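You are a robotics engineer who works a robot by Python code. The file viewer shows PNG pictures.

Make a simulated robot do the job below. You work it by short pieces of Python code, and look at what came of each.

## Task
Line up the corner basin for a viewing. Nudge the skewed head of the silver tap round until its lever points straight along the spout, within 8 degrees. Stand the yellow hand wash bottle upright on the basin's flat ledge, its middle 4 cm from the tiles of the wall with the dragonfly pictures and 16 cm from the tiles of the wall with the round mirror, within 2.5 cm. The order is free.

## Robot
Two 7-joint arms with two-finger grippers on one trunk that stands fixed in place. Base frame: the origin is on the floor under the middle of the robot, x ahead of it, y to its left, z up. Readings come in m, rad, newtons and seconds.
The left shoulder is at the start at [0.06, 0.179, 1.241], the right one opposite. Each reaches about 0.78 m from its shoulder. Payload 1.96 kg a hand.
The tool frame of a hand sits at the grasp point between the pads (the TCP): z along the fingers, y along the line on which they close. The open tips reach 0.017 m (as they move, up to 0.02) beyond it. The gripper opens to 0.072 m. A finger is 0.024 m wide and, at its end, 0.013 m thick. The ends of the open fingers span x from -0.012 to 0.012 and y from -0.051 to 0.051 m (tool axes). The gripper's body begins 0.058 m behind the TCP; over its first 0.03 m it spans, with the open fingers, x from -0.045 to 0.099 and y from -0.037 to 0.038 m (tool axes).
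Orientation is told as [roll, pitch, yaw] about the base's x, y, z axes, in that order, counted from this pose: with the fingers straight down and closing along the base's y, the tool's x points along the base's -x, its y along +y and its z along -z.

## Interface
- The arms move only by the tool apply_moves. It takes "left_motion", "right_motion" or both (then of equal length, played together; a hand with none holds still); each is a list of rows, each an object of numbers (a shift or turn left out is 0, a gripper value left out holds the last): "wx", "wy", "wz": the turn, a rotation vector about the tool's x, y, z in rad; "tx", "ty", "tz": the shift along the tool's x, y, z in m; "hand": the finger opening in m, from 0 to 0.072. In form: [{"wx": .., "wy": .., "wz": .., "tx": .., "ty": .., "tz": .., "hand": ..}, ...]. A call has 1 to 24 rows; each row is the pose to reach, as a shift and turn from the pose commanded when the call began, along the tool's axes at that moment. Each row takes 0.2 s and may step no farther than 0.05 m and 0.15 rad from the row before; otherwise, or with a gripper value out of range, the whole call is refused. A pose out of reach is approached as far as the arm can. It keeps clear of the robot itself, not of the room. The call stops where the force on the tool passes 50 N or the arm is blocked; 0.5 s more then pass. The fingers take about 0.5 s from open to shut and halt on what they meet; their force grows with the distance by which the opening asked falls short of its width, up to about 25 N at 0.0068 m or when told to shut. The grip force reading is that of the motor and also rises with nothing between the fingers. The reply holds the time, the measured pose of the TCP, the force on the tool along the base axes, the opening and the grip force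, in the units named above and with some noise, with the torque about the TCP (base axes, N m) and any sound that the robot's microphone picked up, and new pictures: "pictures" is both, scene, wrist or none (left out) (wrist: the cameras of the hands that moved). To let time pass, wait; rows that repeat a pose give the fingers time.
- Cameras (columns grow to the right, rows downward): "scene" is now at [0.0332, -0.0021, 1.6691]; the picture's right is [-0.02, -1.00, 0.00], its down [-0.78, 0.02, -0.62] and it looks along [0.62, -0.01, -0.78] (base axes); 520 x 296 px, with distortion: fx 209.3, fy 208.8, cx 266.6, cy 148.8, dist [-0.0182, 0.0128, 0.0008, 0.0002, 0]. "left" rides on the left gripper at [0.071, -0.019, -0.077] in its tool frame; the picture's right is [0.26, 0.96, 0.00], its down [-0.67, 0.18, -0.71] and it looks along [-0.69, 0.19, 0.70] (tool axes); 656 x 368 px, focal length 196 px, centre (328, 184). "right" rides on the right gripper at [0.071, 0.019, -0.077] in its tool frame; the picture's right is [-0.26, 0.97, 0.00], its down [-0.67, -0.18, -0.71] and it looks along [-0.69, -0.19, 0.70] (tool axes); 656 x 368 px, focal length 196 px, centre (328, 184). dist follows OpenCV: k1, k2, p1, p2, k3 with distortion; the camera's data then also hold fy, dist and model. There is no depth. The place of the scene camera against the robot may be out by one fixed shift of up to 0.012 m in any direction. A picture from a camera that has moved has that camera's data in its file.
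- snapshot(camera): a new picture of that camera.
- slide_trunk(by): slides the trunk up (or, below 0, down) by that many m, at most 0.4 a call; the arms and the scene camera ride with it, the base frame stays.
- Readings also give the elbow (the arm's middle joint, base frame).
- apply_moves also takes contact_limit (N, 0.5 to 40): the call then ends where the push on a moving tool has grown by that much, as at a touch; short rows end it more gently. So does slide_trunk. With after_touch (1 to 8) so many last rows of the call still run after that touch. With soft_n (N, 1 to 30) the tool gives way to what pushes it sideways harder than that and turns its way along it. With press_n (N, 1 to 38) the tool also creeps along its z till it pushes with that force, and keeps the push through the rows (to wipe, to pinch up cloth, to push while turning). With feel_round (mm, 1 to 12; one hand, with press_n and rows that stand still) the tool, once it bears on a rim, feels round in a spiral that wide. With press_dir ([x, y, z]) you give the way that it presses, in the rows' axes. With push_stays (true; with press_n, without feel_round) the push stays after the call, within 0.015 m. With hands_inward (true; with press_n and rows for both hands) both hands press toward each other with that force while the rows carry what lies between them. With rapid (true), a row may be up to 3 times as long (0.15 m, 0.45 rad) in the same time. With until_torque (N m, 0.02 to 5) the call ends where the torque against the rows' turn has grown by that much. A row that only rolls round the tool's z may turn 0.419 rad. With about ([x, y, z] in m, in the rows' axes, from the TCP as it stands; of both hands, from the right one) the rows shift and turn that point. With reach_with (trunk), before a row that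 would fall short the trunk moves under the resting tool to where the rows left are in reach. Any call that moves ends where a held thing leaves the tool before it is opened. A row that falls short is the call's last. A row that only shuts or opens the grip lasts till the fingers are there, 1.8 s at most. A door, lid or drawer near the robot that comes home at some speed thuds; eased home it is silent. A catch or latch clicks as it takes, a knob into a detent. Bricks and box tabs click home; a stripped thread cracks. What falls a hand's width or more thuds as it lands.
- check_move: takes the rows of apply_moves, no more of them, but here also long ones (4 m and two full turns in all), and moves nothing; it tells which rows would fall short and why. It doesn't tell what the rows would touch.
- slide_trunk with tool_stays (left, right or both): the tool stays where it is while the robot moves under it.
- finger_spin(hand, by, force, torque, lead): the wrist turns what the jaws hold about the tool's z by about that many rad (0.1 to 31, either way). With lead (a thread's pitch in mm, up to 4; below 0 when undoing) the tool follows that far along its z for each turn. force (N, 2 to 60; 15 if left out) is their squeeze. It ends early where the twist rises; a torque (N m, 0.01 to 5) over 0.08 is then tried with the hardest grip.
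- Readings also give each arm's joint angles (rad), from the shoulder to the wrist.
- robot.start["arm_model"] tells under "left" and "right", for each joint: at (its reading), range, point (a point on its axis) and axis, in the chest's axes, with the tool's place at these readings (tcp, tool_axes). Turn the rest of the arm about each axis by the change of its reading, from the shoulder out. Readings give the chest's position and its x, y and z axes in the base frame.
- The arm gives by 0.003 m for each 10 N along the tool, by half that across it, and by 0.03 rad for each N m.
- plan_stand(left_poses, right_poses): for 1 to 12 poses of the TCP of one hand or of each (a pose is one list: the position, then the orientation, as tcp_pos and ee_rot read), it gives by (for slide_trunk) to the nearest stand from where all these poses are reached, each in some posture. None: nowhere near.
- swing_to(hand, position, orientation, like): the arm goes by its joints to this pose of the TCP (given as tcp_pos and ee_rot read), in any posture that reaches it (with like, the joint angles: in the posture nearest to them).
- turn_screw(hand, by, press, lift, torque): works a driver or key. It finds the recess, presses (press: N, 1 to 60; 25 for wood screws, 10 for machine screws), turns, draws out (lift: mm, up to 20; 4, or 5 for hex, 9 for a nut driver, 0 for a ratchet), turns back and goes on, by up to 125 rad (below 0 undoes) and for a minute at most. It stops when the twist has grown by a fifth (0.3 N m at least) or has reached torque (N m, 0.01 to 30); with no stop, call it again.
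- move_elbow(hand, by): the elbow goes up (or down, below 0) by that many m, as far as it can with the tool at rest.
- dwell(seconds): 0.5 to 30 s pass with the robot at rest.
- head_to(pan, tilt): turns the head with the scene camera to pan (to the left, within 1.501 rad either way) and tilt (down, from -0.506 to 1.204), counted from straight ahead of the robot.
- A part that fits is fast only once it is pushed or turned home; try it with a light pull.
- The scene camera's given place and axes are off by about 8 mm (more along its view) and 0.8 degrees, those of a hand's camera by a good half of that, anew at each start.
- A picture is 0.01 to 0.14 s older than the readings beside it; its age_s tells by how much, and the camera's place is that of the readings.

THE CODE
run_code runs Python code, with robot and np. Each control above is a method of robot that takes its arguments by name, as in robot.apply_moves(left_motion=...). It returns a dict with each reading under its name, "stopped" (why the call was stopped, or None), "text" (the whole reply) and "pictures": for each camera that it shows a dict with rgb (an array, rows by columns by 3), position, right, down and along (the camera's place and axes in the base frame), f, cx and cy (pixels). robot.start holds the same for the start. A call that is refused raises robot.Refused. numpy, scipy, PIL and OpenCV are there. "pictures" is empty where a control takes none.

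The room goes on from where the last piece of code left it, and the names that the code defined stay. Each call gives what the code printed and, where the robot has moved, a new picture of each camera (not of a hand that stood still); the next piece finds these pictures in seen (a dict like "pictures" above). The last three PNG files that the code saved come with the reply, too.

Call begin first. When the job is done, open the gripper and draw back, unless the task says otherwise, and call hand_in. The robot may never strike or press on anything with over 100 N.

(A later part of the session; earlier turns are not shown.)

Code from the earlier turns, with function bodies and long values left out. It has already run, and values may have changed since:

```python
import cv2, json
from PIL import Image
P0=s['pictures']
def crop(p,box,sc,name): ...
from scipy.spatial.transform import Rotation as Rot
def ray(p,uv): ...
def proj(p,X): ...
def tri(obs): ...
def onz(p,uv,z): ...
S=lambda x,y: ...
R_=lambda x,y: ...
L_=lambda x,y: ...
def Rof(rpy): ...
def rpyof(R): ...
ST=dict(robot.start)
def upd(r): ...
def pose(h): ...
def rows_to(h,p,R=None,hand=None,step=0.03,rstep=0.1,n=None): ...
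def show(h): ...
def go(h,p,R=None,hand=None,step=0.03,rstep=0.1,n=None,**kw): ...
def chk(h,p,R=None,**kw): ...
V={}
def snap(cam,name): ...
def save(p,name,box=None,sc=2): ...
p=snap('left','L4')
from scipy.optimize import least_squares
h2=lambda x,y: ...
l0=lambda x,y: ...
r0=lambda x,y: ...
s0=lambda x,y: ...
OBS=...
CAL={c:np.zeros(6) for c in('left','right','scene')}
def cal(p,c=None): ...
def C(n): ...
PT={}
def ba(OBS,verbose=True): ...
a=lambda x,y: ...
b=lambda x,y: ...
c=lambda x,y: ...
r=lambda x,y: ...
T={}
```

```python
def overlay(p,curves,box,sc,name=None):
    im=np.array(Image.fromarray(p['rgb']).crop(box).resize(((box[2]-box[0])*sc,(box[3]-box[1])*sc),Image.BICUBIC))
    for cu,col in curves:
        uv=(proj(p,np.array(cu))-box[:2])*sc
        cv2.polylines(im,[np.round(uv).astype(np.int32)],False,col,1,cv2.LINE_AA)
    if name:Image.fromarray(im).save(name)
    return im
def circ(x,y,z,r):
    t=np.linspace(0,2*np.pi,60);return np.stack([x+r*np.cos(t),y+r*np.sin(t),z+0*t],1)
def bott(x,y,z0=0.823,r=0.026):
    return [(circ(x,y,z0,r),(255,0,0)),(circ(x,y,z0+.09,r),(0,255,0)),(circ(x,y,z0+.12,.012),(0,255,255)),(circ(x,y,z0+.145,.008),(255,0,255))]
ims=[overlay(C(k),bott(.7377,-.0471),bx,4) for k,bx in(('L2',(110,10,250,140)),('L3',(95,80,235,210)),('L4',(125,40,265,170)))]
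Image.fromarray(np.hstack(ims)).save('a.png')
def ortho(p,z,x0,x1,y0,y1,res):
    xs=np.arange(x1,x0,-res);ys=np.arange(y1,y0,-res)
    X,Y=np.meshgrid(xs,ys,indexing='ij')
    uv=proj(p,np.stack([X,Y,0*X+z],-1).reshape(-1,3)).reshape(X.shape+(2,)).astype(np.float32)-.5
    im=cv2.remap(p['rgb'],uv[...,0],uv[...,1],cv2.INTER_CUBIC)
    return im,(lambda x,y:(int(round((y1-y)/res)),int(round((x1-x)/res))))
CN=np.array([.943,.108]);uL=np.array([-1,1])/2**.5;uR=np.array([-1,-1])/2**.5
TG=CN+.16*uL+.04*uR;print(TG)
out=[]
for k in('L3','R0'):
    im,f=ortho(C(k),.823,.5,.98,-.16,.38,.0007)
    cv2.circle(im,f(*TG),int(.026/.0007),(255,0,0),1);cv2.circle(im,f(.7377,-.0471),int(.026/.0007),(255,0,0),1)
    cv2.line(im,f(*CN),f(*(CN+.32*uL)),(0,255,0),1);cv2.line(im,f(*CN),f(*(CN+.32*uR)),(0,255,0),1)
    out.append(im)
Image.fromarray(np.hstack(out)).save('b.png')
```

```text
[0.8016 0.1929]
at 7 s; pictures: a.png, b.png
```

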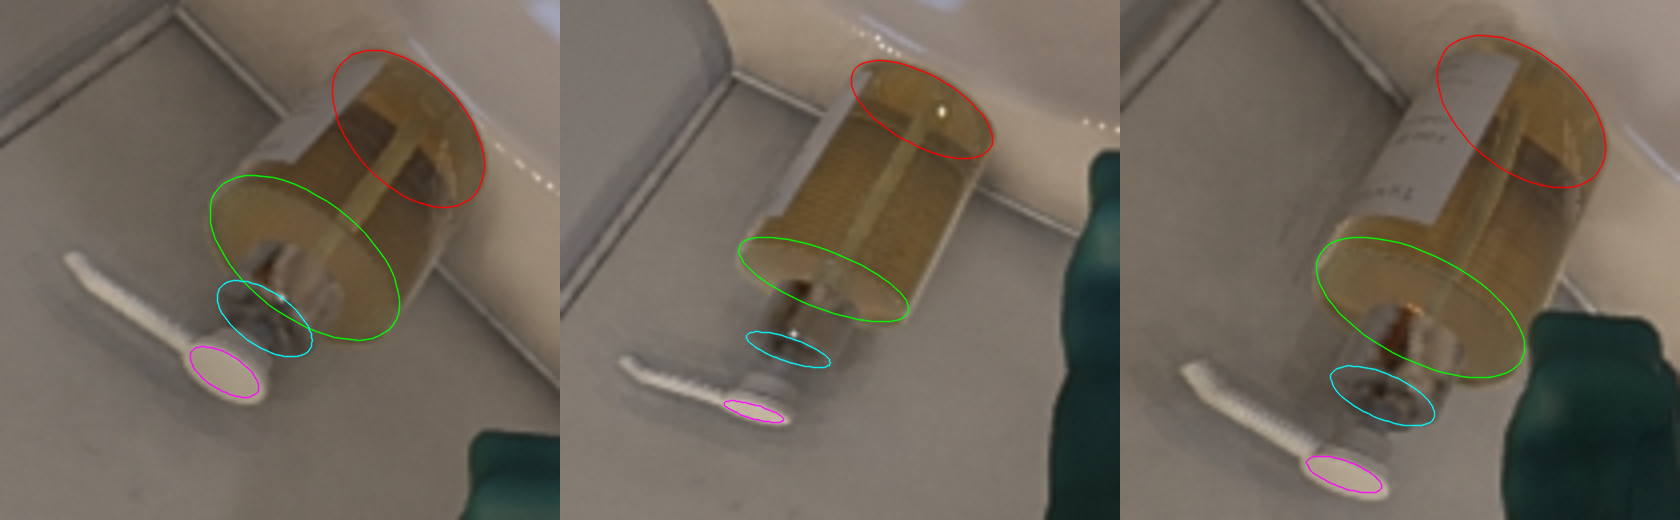

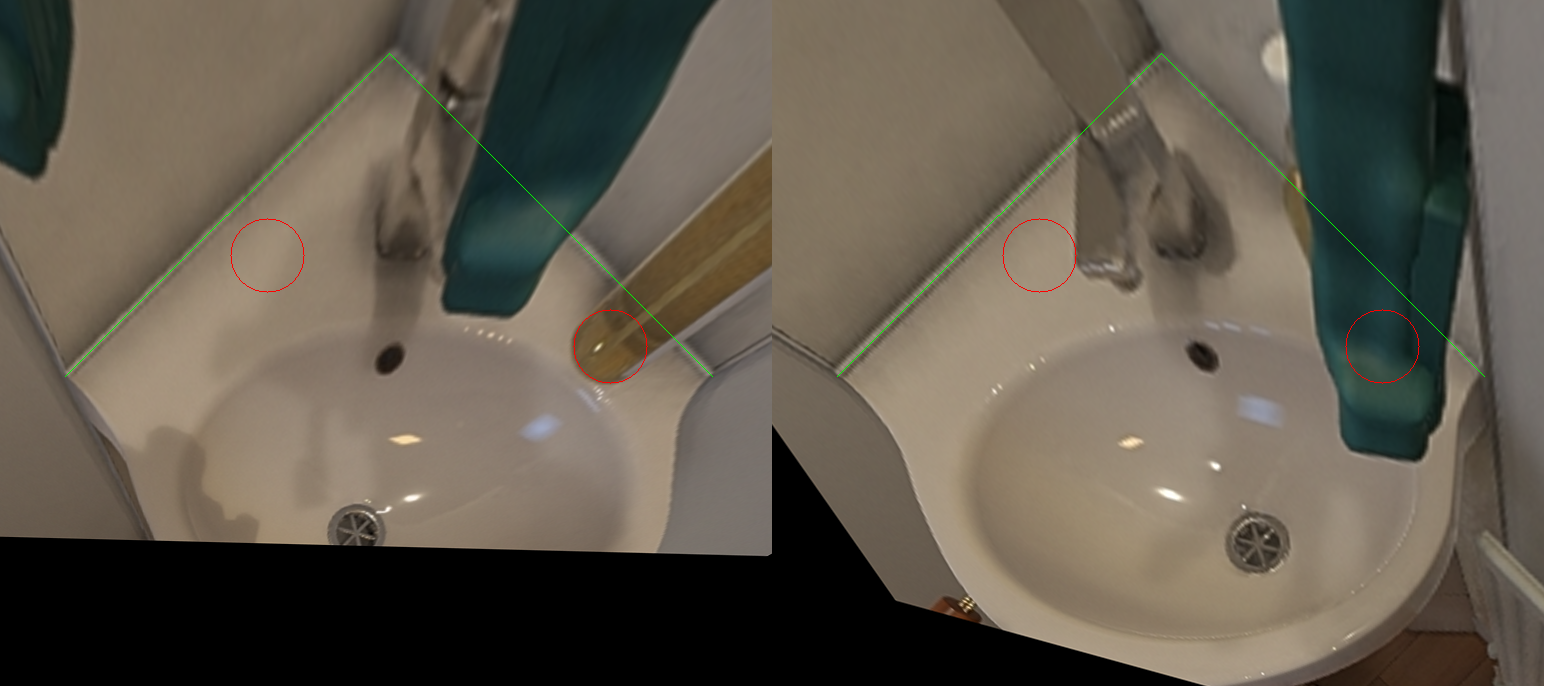

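```python
go('left',[0.52,0.12,1.06],Rof([0,-0.6,0]))
def grip(h,w,n=2,**kw):
    r=upd(robot.apply_moves(**{h+'_motion':[dict(hand=w)]*n},**kw));show(h);return r
def toolrect(p,xt=0.012,res=0.00025):
    ys=np.arange(-.065,.065,res);zs=np.arange(.035,-.07,-res)
    Z,Y=np.meshgrid(zs,ys,indexing='ij')
    X=np.stack([0*Z+xt,Y,Z],-1).reshape(-1,3)@p['tR'].T+p['tp']
    uv=proj(p,X).reshape(Z.shape+(2,)).astype(np.float32)-.5
    im=cv2.remap(p['rgb'],uv[...,0],uv[...,1],cv2.INTER_CUBIC)
    im=np.clip(im*1.6,0,255).astype(np.uint8)
    for y in np.arange(-.06,.061,.01): cv2.line(im,(int((y+.065)/res),0),(int((y+.065)/res),im.shape[0]),(255,255,0) if abs(y)<1e-6 else (140,140,140),1)
    for z in np.arange(-.06,.031,.01): cv2.line(im,(0,int((.035-z)/res)),(im.shape[1],int((.035-z)/res)),(255,255,0) if abs(z)<1e-6 else (140,140,140),1)
    return im
ims=[]
for w in(0.072,0.052,0.025,0.0):
    grip('left',w);snap('left','g');ims.append(toolrect(C('g')))
Image.fromarray(np.vstack([np.hstack(ims[:2]),np.hstack(ims[2:])])).save('a.png')
snap('right','R1');save(V['R1'],'b.png')
grip('left',0.072)
```

```text
left pos [0.5206, 0.1192, 1.0597] rot [-0.006, -0.605, -0.001] F [-0.3, 0.0, -0.3] T [0.02, -0.02, -0.04] gap 0.0719 0.0 q [-0.37, 0.51, -0.229, 2.077, -0.028, -0.03, 0.229] elb [0.2114, 0.1275, 1.4552] stopped None
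left pos [0.5203, 0.1191, 1.0599] rot [-0.003, -0.602, 0.0] F [0.5, 0.1, -0.8] T [0.0, -0.04, -0.03] gap 0.0719 0.0 q [-0.374, 0.508, -0.23, 2.077, -0.026, -0.028, 0.23] elb [0.2136, 0.1266, 1.4605] stopped None
left pos [0.5206, 0.1189, 1.06] rot [-0.002, -0.602, -0.003] F [-0.1, 0.4, 0.5] T [0.0, 0.03, 0.01] gap 0.052 0.0 q [-0.374, 0.508, -0.23, 2.075, -0.026, -0.024, 0.23] elb [0.2136, 0.1266, 1.4605] stopped None
left pos [0.5208, 0.1187, 1.0601] rot [-0.002, -0.602, -0.003] F [-0.7, -0.6, 0.3] T [0.07, -0.01, -0.01] gap 0.0245 0.0 q [-0.374, 0.508, -0.23, 2.073, -0.026, -0.023, 0.23] elb [0.2136, 0.1266, 1.4605] stopped None
left pos [0.5219, 0.1197, 1.061] rot [-0.003, -0.598, -0.002] F [-0.5, -0.7, 0.3] T [-0.02, 0.01, -0.04] gap 0.0 24.2 q [-0.377, 0.506, -0.232, 2.077, -0.026, -0.021, 0.23] elb [0.2126, 0.1252, 1.4574] stopped None
left pos [0.521, 0.1201, 1.0614] rot [-0.005, -0.602, 0.0] F [0.3, 0.1, 1.0] T [-0.03, 0.02, -0.04] gap 0.0721 0.0 q [-0.377, 0.508, -0.236, 2.075, -0.026, -0.024, 0.23] elb [0.2126, 0.1252, 1.4574] stopped None
at 14 s; pictures: scene, left, a.png, b.png
```

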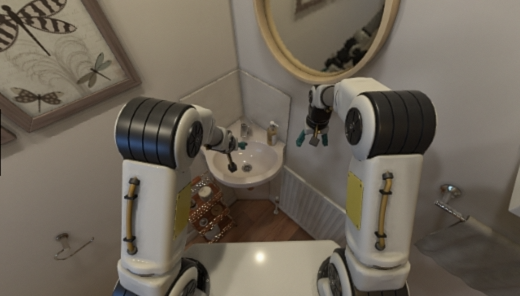

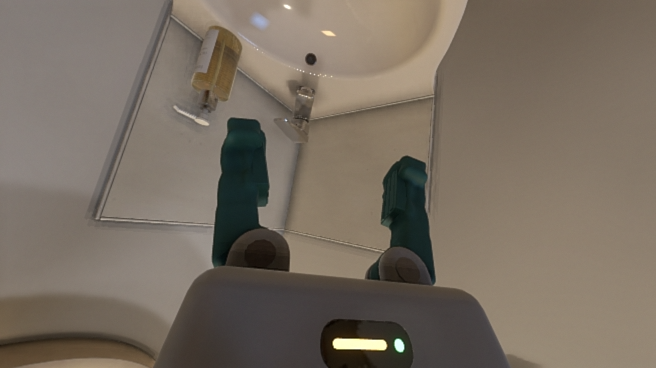

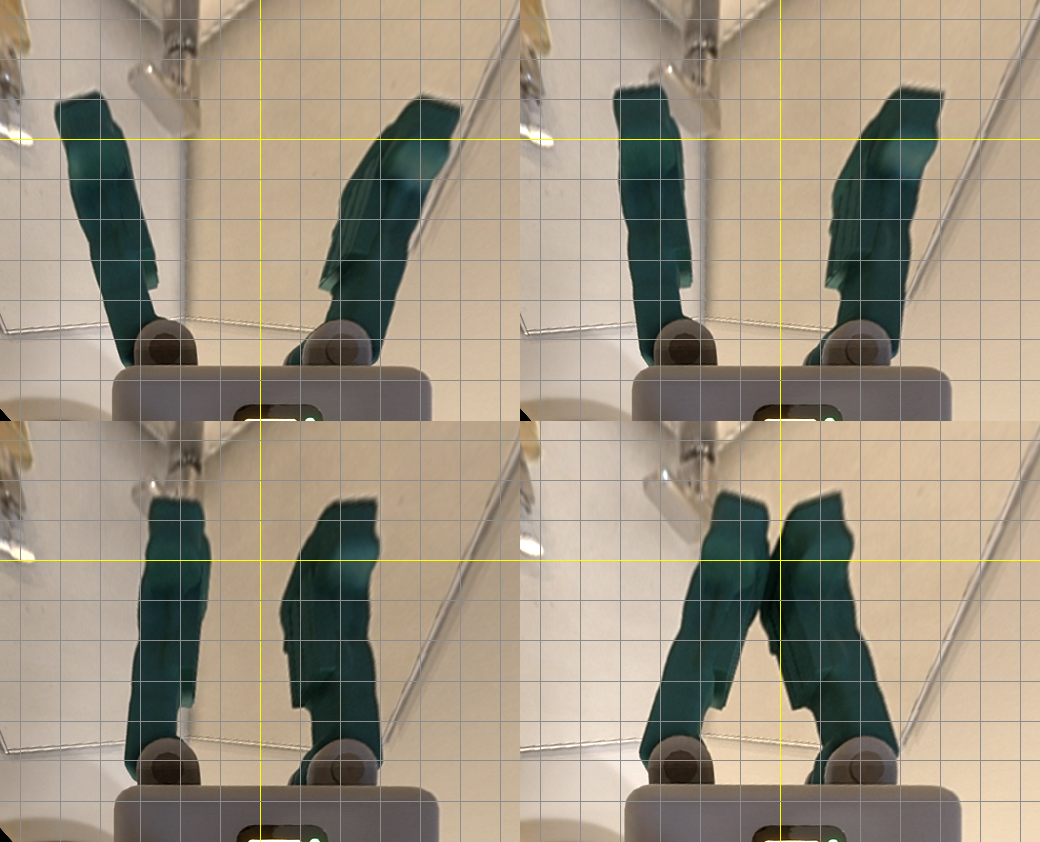

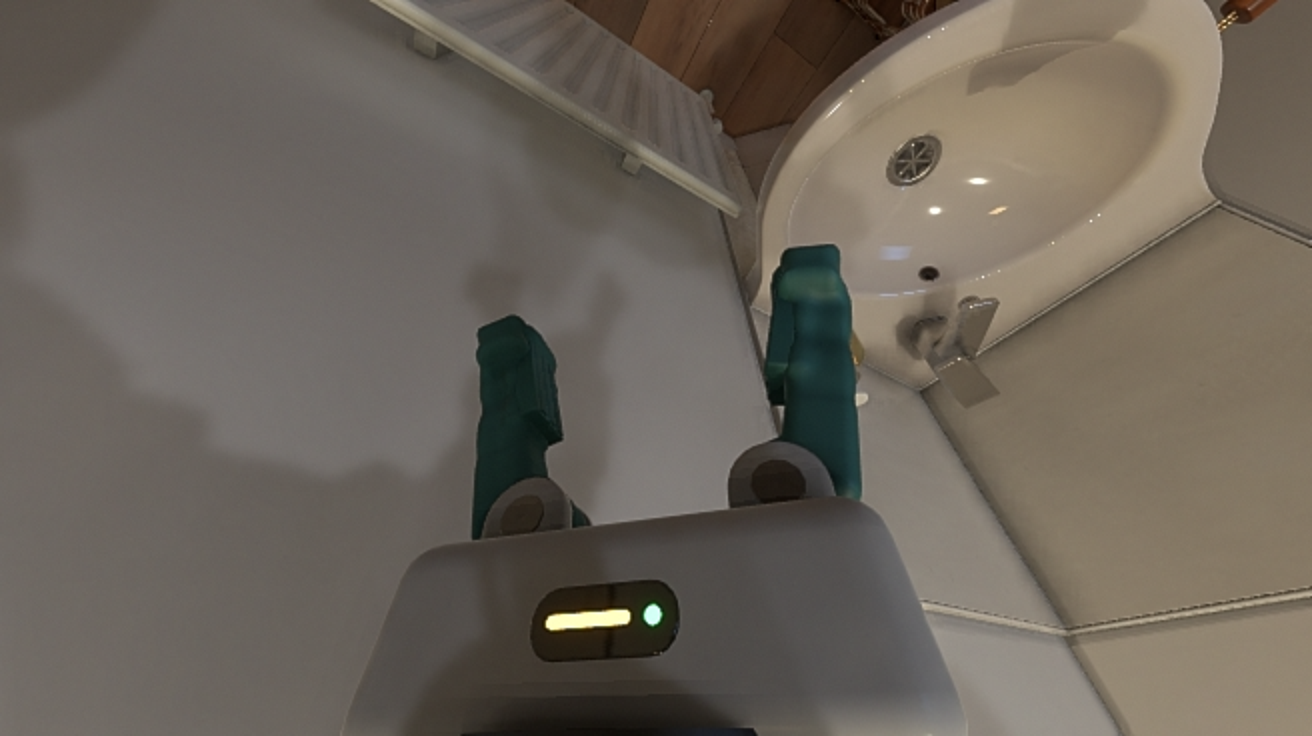

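```python
AM=robot.start['arm_model']
def fk(h,q,chest):
    m=AM[h];R=np.eye(3);t=np.zeros(3);pts=[]
    for i in range(7):
        p=np.array(m['point'][i]);ax=np.array(m['axis'][i]);ax=ax/np.linalg.norm(ax)
        pts.append(R@p+t+chest)
        Ri=Rot.from_rotvec(ax*(q[i]-m['at'][i])).as_matrix()
        t=t+R@(p-Ri@p);R=R@Ri
    return R@np.array(m['tcp'])+t+chest,R@np.array(m['tool_axes']).T,np.array(pts)
print(fk('left',ST['left_joint angles'],np.array(ST['chest position']))[0],ST['left_tcp_pos'])
def ik(h,p,R,chest,q0,w=0.003):
    lo,hi=np.array(AM[h]['range']).T
    def f(q):
        P,Rr,_=fk(h,q,chest)
        return np.concatenate([P-p,0.2*Rot.from_matrix(R.T@Rr).as_rotvec(),w*(q-q0)])
    s=least_squares(f,np.clip(q0,lo+1e-3,hi-1e-3),bounds=(lo,hi))
    return s.x,np.linalg.norm(s.fun[:6])
def Rup(psi,al,roll=0):
    psi,al=np.radians([psi,al])
    z=np.array([np.cos(psi)*np.cos(al),np.sin(psi)*np.cos(al),-np.sin(al)])
    x=np.array([np.cos(psi)*np.sin(al),np.sin(psi)*np.sin(al),np.cos(al)])
    return np.stack([x,np.cross(z,x),z],1)@Rot.from_rotvec([0,0,np.radians(roll)]).as_matrix()
B0=np.array([.7377,-.0471])
path=[([.60,.05,.95],-35),([B0[0],B0[1],.885],-35),([.70,-.02,.93],-35),([.64,.10,.95],-10),([.68,.17,.94],15),([TG[0],TG[1],.885],15)]
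for cz in(1.0,1.06):
  ch=np.array([.002,-.0006,cz])
  for seed in([-.3,.6,0,1.8,0,-.5,2.9],[-.3,.6,0,1.8,0,-.5,-2.9],[-.3,.6,0,1.8,2.5,.5,0.5],[-.3,.6,0,1.8,-2.5,.5,-.5],[.4,1.2,1,1.5,1.5,-.5,1.5],[.4,1.2,1,1.5,-1.5,-.5,-1.5]):
    q=np.array(seed,float);print('chest',cz,'seed',seed)
    for p,psi in path:
        q,e=ik('left',np.array(p),Rup(psi,20),ch,q);print('  ',np.round(q,2),round(e,4),np.round(fk('left',q,ch)[2][3],2))
```

```text
[0.5202 0.12   1.0642] [0.521, 0.1201, 1.0614]
chest 1.0 seed [-0.3, 0.6, 0, 1.8, 0, -0.5, 2.9]
   [ 0.74  0.78  1.    1.9  -0.66 -0.28  3.  ] 0.0003 [0.23 0.29 1.18]
   [ 0.19  1.37  0.98  0.96 -0.77  0.01  2.88] 0.0002 [0.33 0.2  1.04]
   [ 0.33  1.09  0.87  1.31 -0.64 -0.09  2.94] 0.0001 [0.3  0.23 1.11]
   [ 0.29  0.59  0.48  1.84  0.1  -0.45  2.79] 0.0001 [0.23 0.21 1.21]
   [ 0.13  0.71  0.32  1.62  0.82 -0.6   2.35] 0.0002 [0.26 0.19 1.18]
   [ 0.08  1.33  0.38  0.66  1.19 -0.41  1.71] 0.0004 [0.33 0.19 1.03]
chest 1.0 seed [-0.3, 0.6, 0, 1.8, 0, -0.5, -2.9]
   [-0.09  0.5  -0.03  1.9  -0.93 -0.66 -2.52] 0.0002 [0.22 0.16 1.22]
   [-0.23  1.15 -0.    0.96 -1.16 -0.39 -2.14] 0.0002 [0.31 0.12 1.08]
   [-0.21  0.88 -0.03  1.31 -1.05 -0.47 -2.27] 0.0001 [0.28 0.13 1.15]
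   [-0.51  0.59 -0.47  1.84 -0.32 -0.5  -2.65] 0.0002 [0.22 0.11 1.21]
   [-0.78  0.93 -0.92  1.62  0.2  -0.23 -2.57] 0.0001 [0.24 0.04 1.15]
   [-0.33  1.45 -0.92  0.66  0.28  0.1  -2.44] 0.0003 [0.32 0.12 1.01]
chest 1.0 seed [-0.3, 0.6, 0, 1.8, 2.5, 0.5, 0.5]
   [-0.12  0.5  -0.07  1.9   2.21  0.67  0.64] 0.0 [0.22 0.16 1.22]
   [-0.25  1.15 -0.04  0.96  1.99  0.41  1.01] 0.0002 [0.31 0.12 1.08]
   [-0.23  0.88 -0.06  1.31  2.1   0.48  0.89] 0.0001 [0.28 0.13 1.15]
   [-0.53  0.59 -0.49  1.84  2.82  0.5   0.52] 0.0002 [0.22 0.1  1.21]
   [-0.88  1.08 -1.12  1.62  2.86  0.24  1.23] 0.0002 [0.24 0.01 1.12]
   [-0.3   1.41 -0.78  0.66  2.86 -0.1   1.12] 0.0003 [0.32 0.12 1.02]
chest 1.0 seed [-0.3, 0.6, 0, 1.8, -2.5, 0.5, -0.5]
   [ 0.91  1.08  1.3   1.9  -2.86  0.21 -1.36] 0.0003 [0.23 0.35 1.12]
   [ 0.19  1.36  0.95  0.96 -2.84 -0.01 -1.32] 0.0002 [0.33 0.2  1.04]
   [ 0.4   1.17  1.02  1.31 -2.82  0.08 -1.3 ] 0.0 [0.31 0.25 1.09]
   [ 0.74  0.9   1.1   1.84 -2.71  0.56 -1.12] 0.0001 [0.24 0.3  1.16]
   [ 0.59  0.98  1.    1.62 -2.44  0.87 -1.21] 0.0 [0.27 0.28 1.13]
   [ 0.23  1.45  0.93  0.66 -2.31  0.55 -1.63] 0.0003 [0.33 0.21 1.01]
chest 1.0 seed [0.4, 1.2, 1, 1.5, 1.5, -0.5, 1.5]
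   [ 0.96  1.28  1.43  1.9   0.72 -0.3   1.17] 0.0001 [0.24 0.37 1.07]
   [0.18 1.35 0.94 0.96 0.83 0.01 1.31] 0.0003 [0.33 0.2  1.04]
   [ 0.43  1.23  1.11  1.31  0.77 -0.11  1.31] 0.0001 [0.31 0.26 1.08]
   [ 0.85  1.16  1.33  1.84  0.52 -0.67  1.65] 0.0001 [0.25 0.34 1.1 ]
   [ 0.7   1.21  1.26  1.62  0.59 -1.    1.72] 0.0 [0.28 0.32 1.09]
   [ 0.27  1.53  1.19  0.66  0.66 -0.6   1.4 ] 0.0003 [0.33 0.22 1.  ]
chest 1.0 seed [0.4, 1.2, 1, 1.5, -1.5, -0.5, -1.5]
   [ 0.34  0.55  0.48  1.9  -0.93 -0.5  -2.72] 0.0003 [0.22 0.22 1.21]
   [-0.04  1.19  0.39  0.96 -1.34 -0.24 -2.3 ] 0.0004 [0.32 0.15 1.07]
   [ 0.03  0.91  0.34  1.31 -1.1  -0.32 -2.47] 0.0001 [0.29 0.17 1.14]
   [-0.26  0.54 -0.17  1.84 -0.2  -0.47 -2.9 ] 0.0002 [0.22 0.14 1.21]
   [-0.66  0.83 -0.74  1.62  0.49 -0.27 -3.  ] 0.0002 [0.24 0.06 1.16]
   [-0.35  1.47 -1.    0.66  0.59  0.11 -2.67] 0.0004 [0.32 0.11 1.01]
chest 1.06 seed [-0.3, 0.6, 0, 1.8, 0, -0.5, 2.9]
   [ 0.6   0.86  0.8   1.89 -0.69 -0.44  3.  ] 0.0003 [0.25 0.28 1.22]
   [ 0.19  1.56  1.08  0.87 -0.9  -0.01  2.82] 0.0004 [0.33 0.2  1.05]
   [ 0.31  1.23  0.86  1.28 -0.64 -0.17  2.85] 0.0001 [0.32 0.23 1.13]
   [ 0.35  0.78  0.56  1.83  0.07 -0.59  2.69] 0.0001 [0.26 0.23 1.23]
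   [ 0.23  0.89  0.46  1.6   0.65 -0.74  2.39] 0.0001 [0.29 0.21 1.21]
   [ 0.08  1.54  0.51  0.49  1.   -0.41  1.75] 0.0007 [0.33 0.18 1.04]
chest 1.06 seed [-0.3, 0.6, 0, 1.8, 0, -0.5, -2.9]
   [-0.1   0.66 -0.03  1.89 -0.8  -0.76 -2.68] 0.0001 [0.25 0.16 1.25]
   [-0.23  1.31 -0.    0.86 -1.03 -0.42 -2.29] 0.0002 [0.32 0.12 1.1 ]
   [-0.22  1.01 -0.04  1.28 -0.88 -0.53 -2.45] 0.0001 [0.3  0.13 1.17]
   [-0.42  0.73 -0.37  1.83 -0.19 -0.62 -2.77] 0.0001 [0.25 0.11 1.24]
   [-0.64  0.98 -0.71  1.6   0.47 -0.37 -2.88] 0.0002 [0.26 0.05 1.19]
   [-0.3   1.67 -1.2   0.49  0.54  0.12 -2.36] 0.0007 [0.32 0.13 1.02]
chest 1.06 seed [-0.3, 0.6, 0, 1.8, 2.5, 0.5, 0.5]
   [-0.13  0.66 -0.07  1.89  2.35  0.77  0.48] 0.0 [0.25 0.16 1.25]
   [-0.24  1.31 -0.04  0.86  2.13  0.43  0.87] 0.0002 [0.32 0.11 1.1 ]
   [-0.24  1.01 -0.07  1.28  2.26  0.54  0.72] 0.0001 [0.3  0.12 1.17]
   [-0.72  0.86 -0.74  1.83  2.86  0.67  0.73] 0.0006 [0.24 0.05 1.22]
   [-0.93  1.37 -1.22  1.6   2.86  0.32  1.53] 0.0003 [ 0.25 -0.02  1.1 ]
   [-0.27  1.61 -0.93  0.49  2.86 -0.12  1.33] 0.0005 [0.33 0.13 1.03]
chest 1.06 seed [-0.3, 0.6, 0, 1.8, -2.5, 0.5, -0.5]
   [ 0.92  1.36  1.3   1.89 -2.86  0.3  -1.62] 0.0003 [0.25 0.37 1.11]
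   [ 0.19  1.57  1.1   0.86 -2.82  0.   -1.57] 0.0002 [0.33 0.2  1.05]
   [ 0.43  1.41  1.15  1.28 -2.81  0.14 -1.56] 0.0 [0.32 0.26 1.09]
   [ 0.81  1.29  1.24  1.83 -2.84  0.7  -1.38] 0.0001 [0.26 0.35 1.12]
   [ 0.61  1.21  1.05  1.6  -2.64  0.96 -1.2 ] 0.0001 [0.29 0.3  1.14]
   [ 0.17  1.63  1.03  0.49 -2.5   0.5  -1.58] 0.0005 [0.33 0.2  1.03]
chest 1.06 seed [0.4, 1.2, 1, 1.5, 1.5, -0.5, 1.5]
   [ 0.95  1.5   1.39  1.89  0.52 -0.34  1.15] 0.0001 [0.24 0.38 1.07]
   [ 0.19  1.57  1.1   0.86  0.63 -0.    1.26] 0.0003 [0.33 0.2  1.05]
   [ 0.46  1.46  1.22  1.28  0.57 -0.16  1.26] 0.0001 [0.32 0.27 1.08]
   [ 0.86  1.46  1.36  1.83  0.33 -0.75  1.53] 0.0001 [0.26 0.36 1.08]
   [ 0.73  1.51  1.35  1.6   0.34 -1.08  1.63] 0.0 [0.28 0.33 1.07]
   [ 0.21  1.71  1.36  0.49  0.43 -0.53  1.42] 0.0005 [0.33 0.2  1.02]
chest 1.06 seed [0.4, 1.2, 1, 1.5, -1.5, -0.5, -1.5]
   [ 0.94  1.45  1.36  1.89 -2.68  0.33 -1.89] 0.0002 [0.25 0.38 1.09]
   [ 0.19  1.57  1.1   0.86 -2.59  0.   -1.8 ] 0.0002 [0.33 0.2  1.05]
   [ 0.45  1.45  1.2   1.28 -2.63  0.15 -1.8 ] 0.0001 [0.32 0.27 1.08]
   [ 0.85  1.42  1.33  1.83 -2.82  0.74 -1.55] 0.0001 [0.26 0.36 1.09]
   [ 0.61  1.21  1.05  1.6  -2.65  0.96 -1.2 ] 0.0002 [0.29 0.3  1.14]
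   [ 0.17  1.63  1.03  0.49 -2.5   0.5  -1.58] 0.0005 [0.33 0.2  1.03]
at 14 s; pictures: none, as the robot has not moved
```

```python
go('right',[0.41,-0.16,1.20],Rof([0,-0.5,0.2]))
go('left',[0.52,0.15,1.22],Rof([0,-1.0,0]))
r=upd(robot.slide_trunk(by=-0.22));print(r['text'])
```

```text
right pos [0.4078, -0.1578, 1.2011] rot [0.003, -0.501, 0.197] F [-0.3, -0.3, -1.2] T [-0.02, 0.02, -0.03] gap 0.0723 0.0 q [-0.016, -0.208, -0.009, 2.367, 0.194, 0.497, -0.337] elb [0.0361, -0.1807, 1.5118] stopped None
left pos [0.5198, 0.1494, 1.2195] rot [0.001, -1.002, -0.005] F [0.7, -0.3, 0.2] T [0.0, 0.0, 0.0] gap 0.0721 0.0 q [-0.859, 0.068, -0.78, 2.267, 0.222, -0.178, -0.138] elb [0.1086, 0.1631, 1.508] stopped None
time_s: 21.4
left_tcp_pos: [0.5182, 0.1493, 1.0005]
left_ee_rot: [-0.001, -1.002, -0.004]
left_contact_force: [-0.7, 0.3, 1.1]
left_ft_torque: [-0.04, -0.02, 0.02]
left_finger_gap: 0.0721
left_finger_force: 0.0
left_joint angles: [-0.913, 0.079, -0.838, 2.269, 0.178, -0.182, -0.086]
left_elbow: [0.1083, 0.1583, 1.2895]
right_tcp_pos: [0.4084, -0.1597, 0.9827]
right_ee_rot: [0.003, -0.501, 0.197]
right_contact_force: [0.2, -0.2, 0.3]
right_ft_torque: [-0.01, -0.01, -0.01]
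right_finger_gap: 0.0723
right_finger_force: 0.0
right_joint angles: [-0.014, -0.204, -0.009, 2.367, 0.197, 0.494, -0.344]
right_elbow: [0.0356, -0.1793, 1.295]
trunk travel left (down, up): [-0.566, 0.424]
chest position: [0.001, -0.0001, 1.0232]
chest axes: [[1.0, 0.0, -0.0011], [0.0, 1.0, 0.0001], [0.0011, -0.0001, 1.0]]
head pan, tilt: [-0.024, 0.897]
at 21 s; pictures: scene, right, left
```

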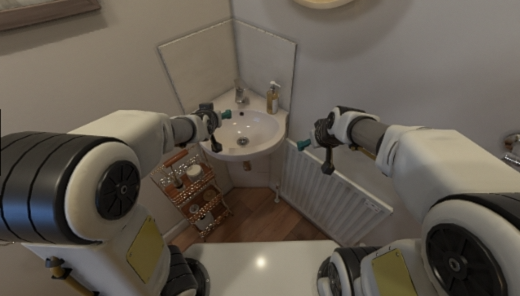

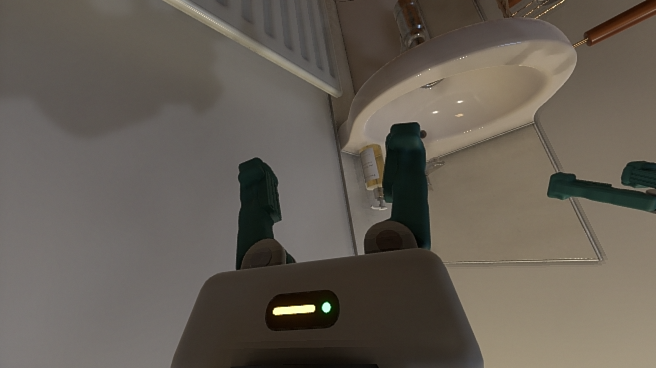

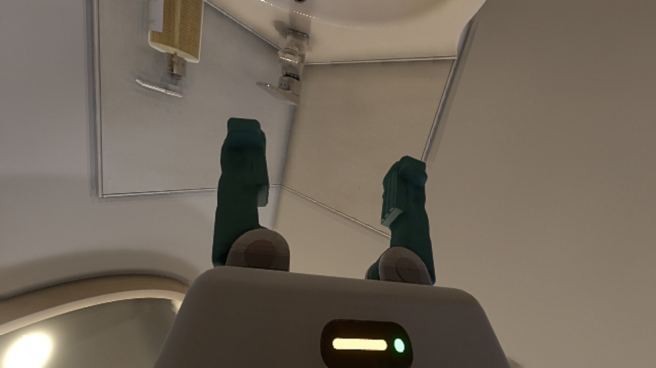

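```python
snap('left','L5');snap('right','R2')
ch=np.array(ST['chest position']);q0=np.array(ST['left_joint angles'])
pt=np.array([.57,.12,1.02]);Rt=Rup(-10,20)
q1,e=ik('left',pt,Rt,ch,np.array([0.6,0.7,1.0,2.0,0.5,-0.5,2.0]));print(q1,e)
for a_ in np.linspace(0,1,9):
    P,R,pts=fk('left',q0+(q1-q0)*a_,ch);print(P,'cam',P+R@[.099,0,-.077],'elb',pts[3])
r=upd(robot.swing_to(hand='left',position=list(pt),orientation=list(rpyof(Rt)),like=list(q1)));show('left')
snap('left','L6');save(V['L6'],'a.png')
```

```text
[ 1.0463  0.6101  1.3013  2.1334  0.4474 -0.5051  2.1939] 5.4241553524762e-05
[0.5168 0.1506 1.0027] cam [0.3987 0.1508 0.9604] elb [0.1052 0.159  1.2911]
[0.5231 0.1427 0.9838] cam [0.4068 0.1146 0.9461] elb [0.1227 0.151  1.2867]
[0.5275 0.1349 0.9591] cam [0.4175 0.0796 0.9354] elb [0.1432 0.1513 1.2809]
[0.5303 0.1266 0.9348] cam [0.432  0.0486 0.9343] elb [0.1637 0.1606 1.274 ]
[0.533  0.1172 0.9176] cam [0.4518 0.0264 0.9476] elb [0.181  0.1787 1.2667]
[0.5378 0.1079 0.9137] cam [0.4766 0.0189 0.9776] elb [0.1921 0.2043 1.2593]
[0.5466 0.1019 0.9281] cam [0.503  0.0321 1.0227] elb [0.1946 0.2353 1.2523]
[0.5587 0.1043 0.9634] cam [0.5243 0.0688 1.0787] elb [0.1869 0.269  1.2458]
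[0.57 0.12 1.02] cam [0.5321 0.1266 1.1394] elb [0.168  0.3022 1.2399]
left pos [0.5705, 0.12, 1.0207] rot [-0.004, 1.221, 2.964] F [-0.2, 0.5, 0.1] T [0.02, -0.02, 0.04] gap 0.0721 0.1 q [1.082, 0.609, 1.342, 2.143, 0.471, -0.503, 2.166] elb [0.1637, 0.3069, 1.24] stopped None
at 25 s; pictures: scene, left, a.png
```

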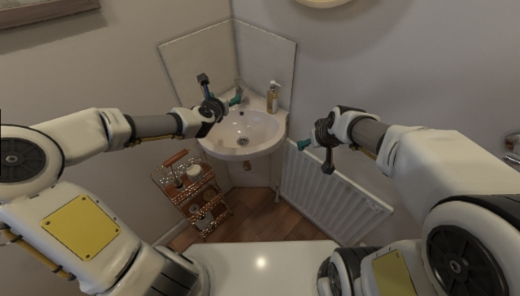

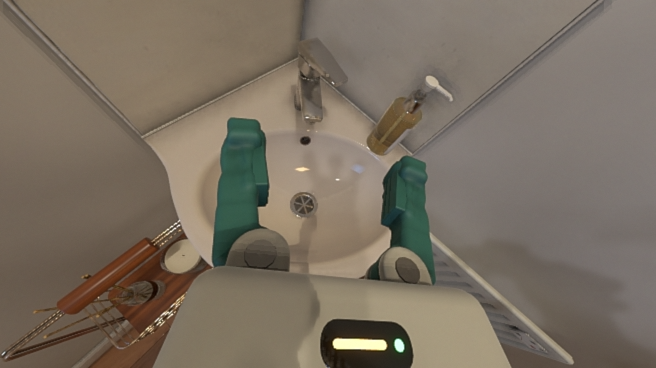

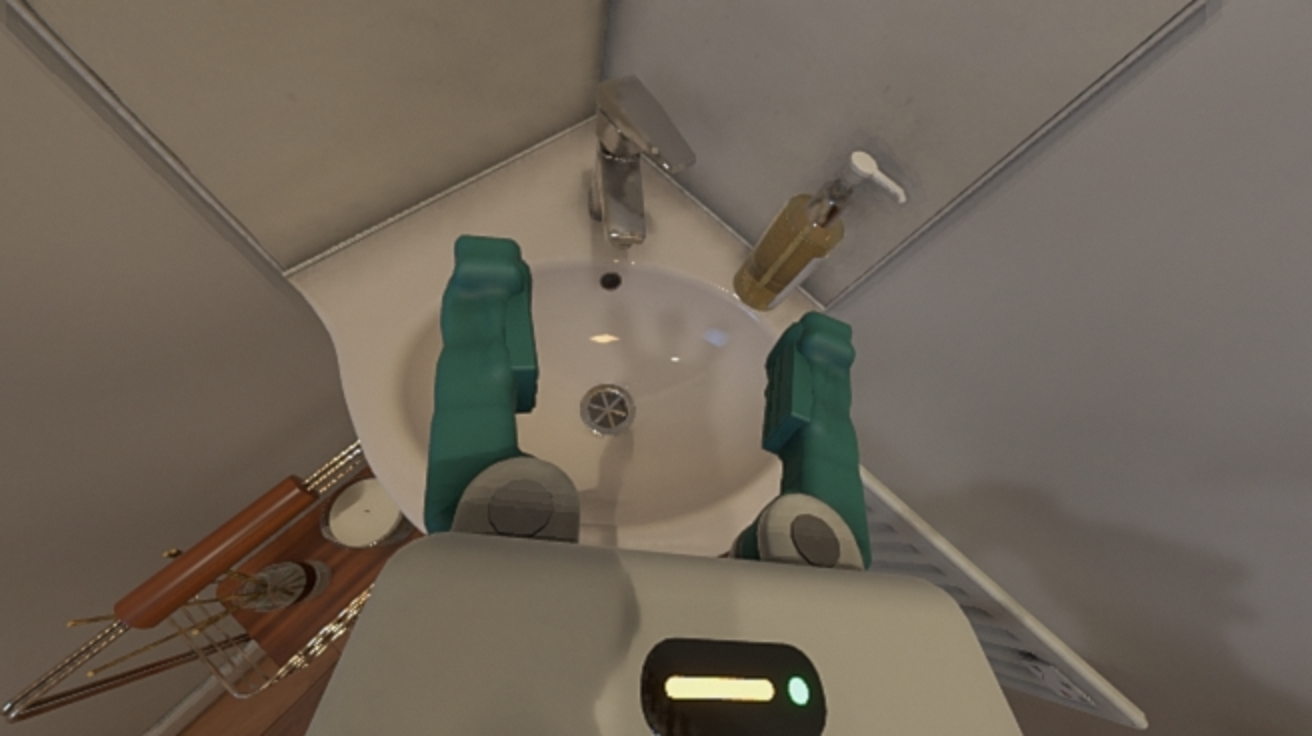

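```python
chk('left',[.77,.10,1.0],Rup(0,15))
go('left',[.77,.10,1.0],Rup(0,15))
snap('left','L7');save(V['L7'],'a.png')
go('left',[.72,.18,0.98],Rup(10,15))
snap('left','L8');save(V['L8'],'b.png')
go('left',[.67,.02,0.98],Rup(-30,20))
snap('left','L9');save(V['L9'],'c.png')
```

```text
every row is in reach
left pos [0.769, 0.101, 1.0004] rot [-0.005, 1.305, 3.138] F [0.3, -0.2, -0.3] T [0.02, -0.01, 0.02] gap 0.0721 0.1 q [0.295, 1.094, 0.867, 1.108, 0.749, -0.487, 1.747] elb [0.3049, 0.2261, 1.1251] stopped None
left pos [0.7197, 0.1785, 0.9793] rot [0.0, 1.315, -2.969] F [0.4, 1.1, 1.1] T [-0.02, 0.0, 0.01] gap 0.0721 0.1 q [0.536, 0.991, 0.913, 1.471, 0.567, -0.703, 2.004] elb [0.2755, 0.277, 1.1517] stopped None
left pos [0.6729, 0.0214, 0.9796] rot [0.015, 1.221, 2.63] F [-0.5, -0.4, -0.3] T [0.01, 0.02, -0.01] gap 0.0721 0.0 q [0.574, 1.005, 1.077, 1.567, 0.325, -0.183, 1.946] elb [0.2756, 0.2799, 1.1491] stopped None
at 30 s; pictures: scene, left, a.png, b.png, c.png
```

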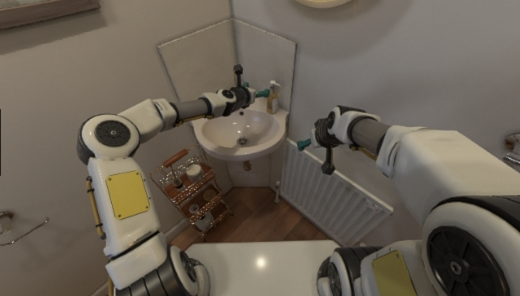

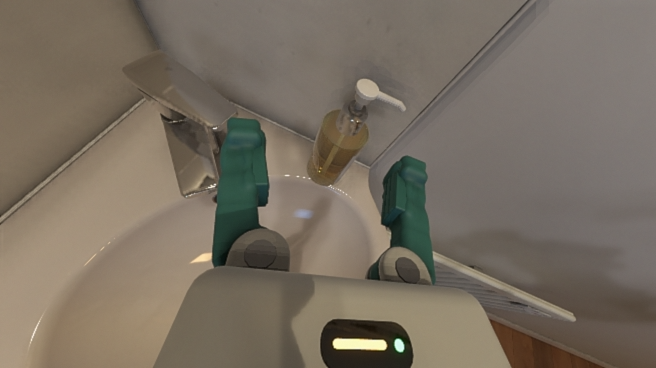

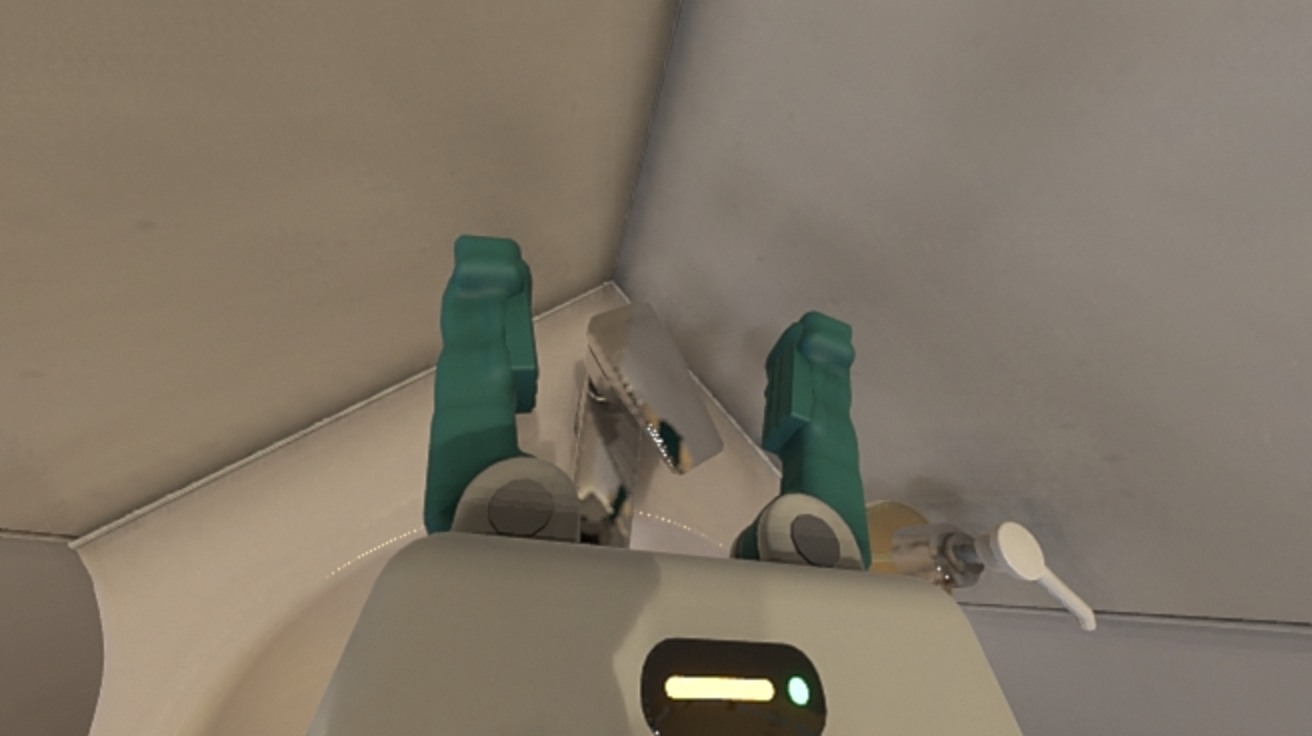

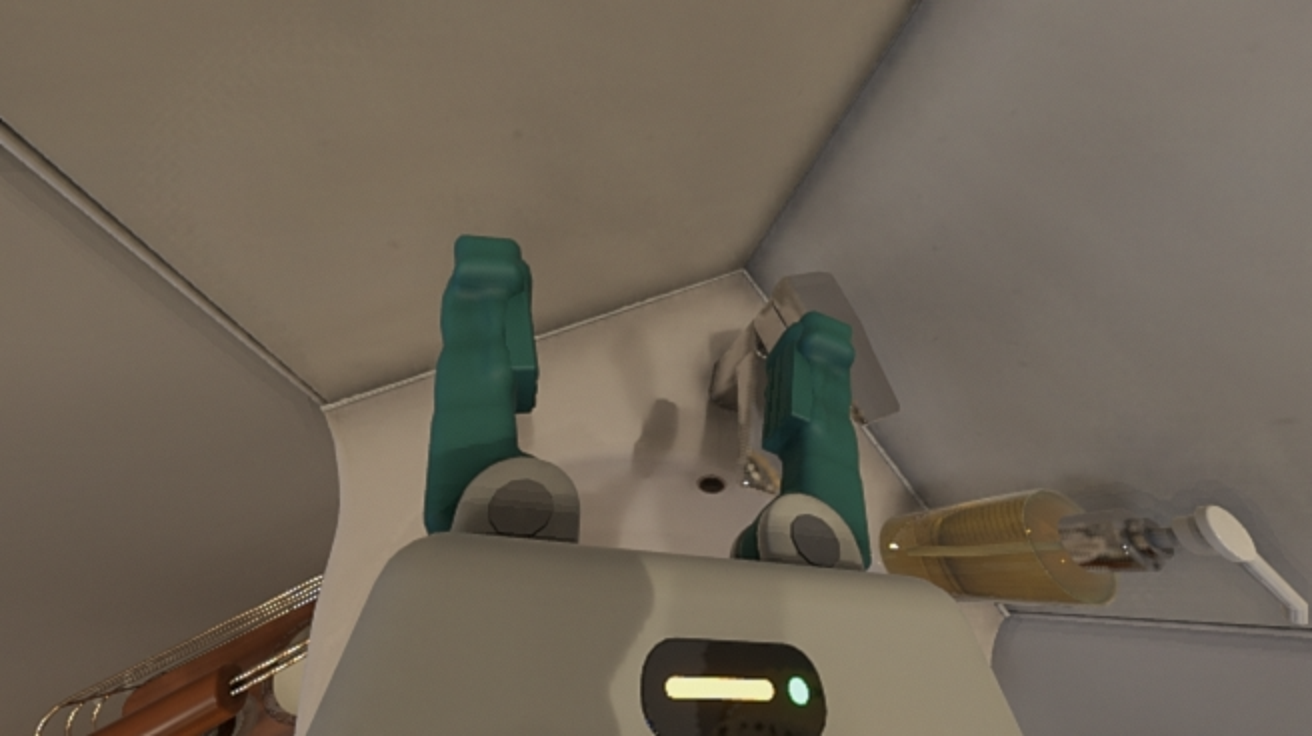

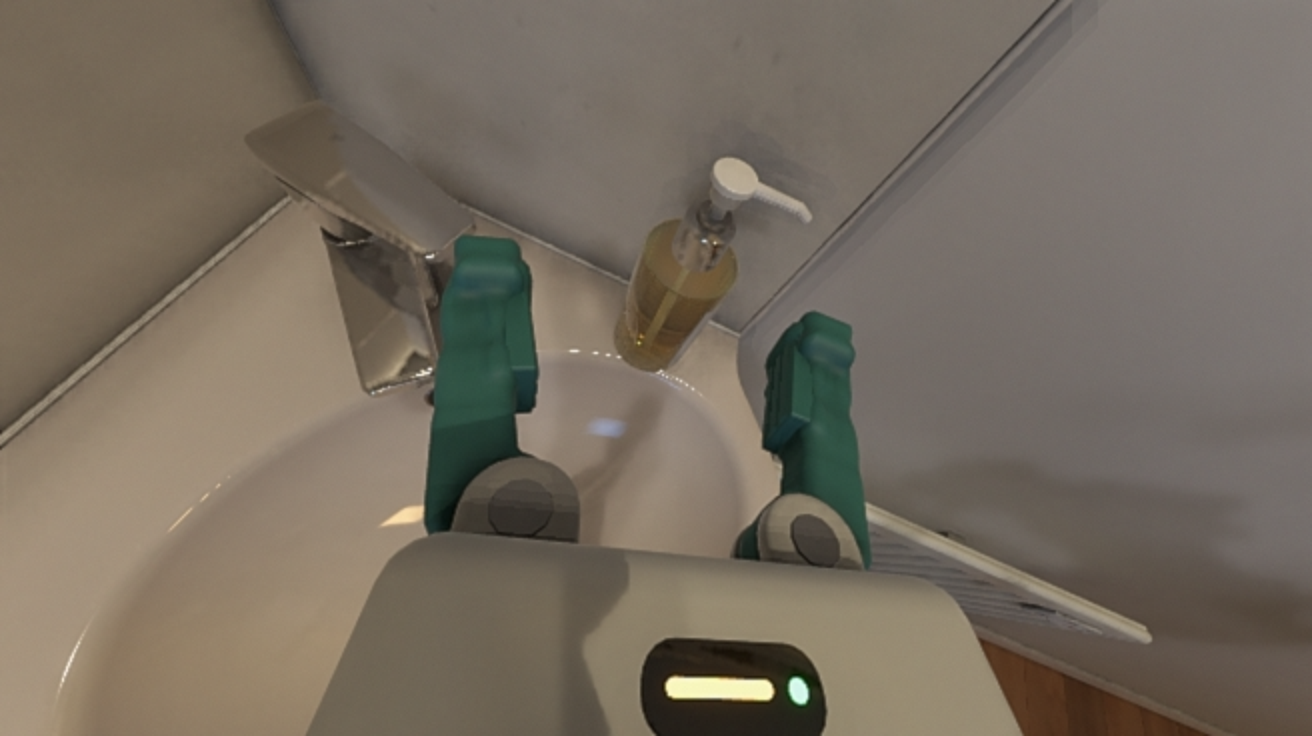

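```python
OBS['overflow'].update(L6=h2(610,281),L8=h2(711,484))
OBS['drain'].update(L6=h2(607,409))
OBS['lend'].update(L6=h2(285,274),L7=h2(75,544),L8=h2(325,407))
OBS['rend'].update(L6=h2(826,309),L8=h2(1008,613),L9=h2(740,335))
OBS['corner'].update(L7=h2(611,283),L8=h2(745,270))
OBS['pump'].update(L6=h2(864,163),L7=h2(1020,550),L8=h2(1230,533),L9=h2(735,176))
OBS['nozzle'].update(L6=h2(903,199),L7=h2(1090,626),L9=h2(808,217))
ba(OBS)
out=[]
for k in('L7','L9','L6'):
    im,f=ortho(C(k),.928,.70,.87,.02,.15,.00025)
    for x in np.arange(.7,.87,.02): cv2.line(im,f(x,.02),f(x,.15),(0,160,0),1)
    for y in np.arange(.02,.15,.02): cv2.line(im,f(.7,y),f(.87,y),(0,160,0),1)
    out.append(im)
Image.fromarray(np.hstack(out)).save('a.png')
out=[]
for k in('L7','L9','L6','L2'):
    im,f=ortho(C(k),.889,.70,.87,.04,.15,.00025)
    for x in np.arange(.7,.87,.02): cv2.line(im,f(x,.02),f(x,.15),(0,160,0),1)
    for y in np.arange(.02,.15,.02): cv2.line(im,f(.7,y),f(.87,y),(0,160,0),1)
    out.append(im)
Image.fromarray(np.hstack(out)).save('b.png')
```

```text
left [-0.0014 -0.0007  0.0027 -0.0096 -0.0001  0.0013] [0.0006 0.0007 0.0009 0.0018 0.0015 0.0018]
right [ 0.0008  0.0047 -0.0017 -0.0024  0.0042  0.0094] [0.0032 0.0049 0.0038 0.0069 0.0059 0.0066]
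scene [ 0.0015  0.0066 -0.0075 -0.0039 -0.0009  0.0041] [0.0095 0.0098 0.011  0.0091 0.0087 0.0077]
overflow [0.7505 0.0934 0.7947] [0.0012 0.0006 0.0017] {'L1': 0.8, 'L2': 0.3, 'L3': 0.5, 'L4': 0.4, 'R0': 0.3, 'S0': 0.2, 'L6': 0.1, 'L8': 0.8}
drain [0.6439 0.09   0.7225] [0.0011 0.0007 0.0021] {'L3': 0.1, 'L4': 0.1, 'L0': 0.5, 'R0': 0.1, 'S0': 0.4, 'L6': 0.3}
lend [0.7163 0.3318 0.8237] [0.0009 0.0009 0.0013] {'L1': 0.5, 'L2': 0.6, 'L3': 0.4, 'L4': 0.3, 'L0': 0.8, 'R0': 0.3, 'L6': 0.5, 'L7': 0.8, 'L8': 1.3}
rend [ 0.7178 -0.1185  0.8224] [0.001  0.0011 0.0014] {'L2': 0.5, 'L3': 0.2, 'L4': 0.4, 'L0': 0.3, 'S0': 0.3, 'L6': 1.3, 'L8': 0.6, 'L9': 0.3}
corner [0.9381 0.1061 0.8258] [0.0029 0.0009 0.0027] {'L3': 0.8, 'R0': 0.1, 'L7': 0.1, 'L8': 0.3}
pump [ 0.7374 -0.0483  0.9671] [0.0009 0.0006 0.0008] {'L1': 0.5, 'L2': 1.6, 'L3': 1.0, 'L4': 0.4, 'L0': 1.2, 'S0': 0.5, 'L6': 0.8, 'L7': 0.6, 'L8': 0.7, 'L9': 0.7}
nozzle [ 0.7155 -0.0769  0.9622] [0.0008 0.0007 0.0008] {'L1': 0.9, 'L2': 1.0, 'L3': 0.5, 'L4': 0.9, 'L0': 1.5, 'L6': 0.3, 'L7': 0.9, 'L9': 0.3}
ltop [0.7184 0.3344 1.1256] [0.0052 0.0072 0.0014] {'L2': 0.1, 'S0': 0.4}
ctop [0.9498 0.1077 1.1196] [0.0114 0.0053 0.0032] {'R0': 0.1, 'S0': 0.4}
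at 30 s; pictures: a.png, b.png
```

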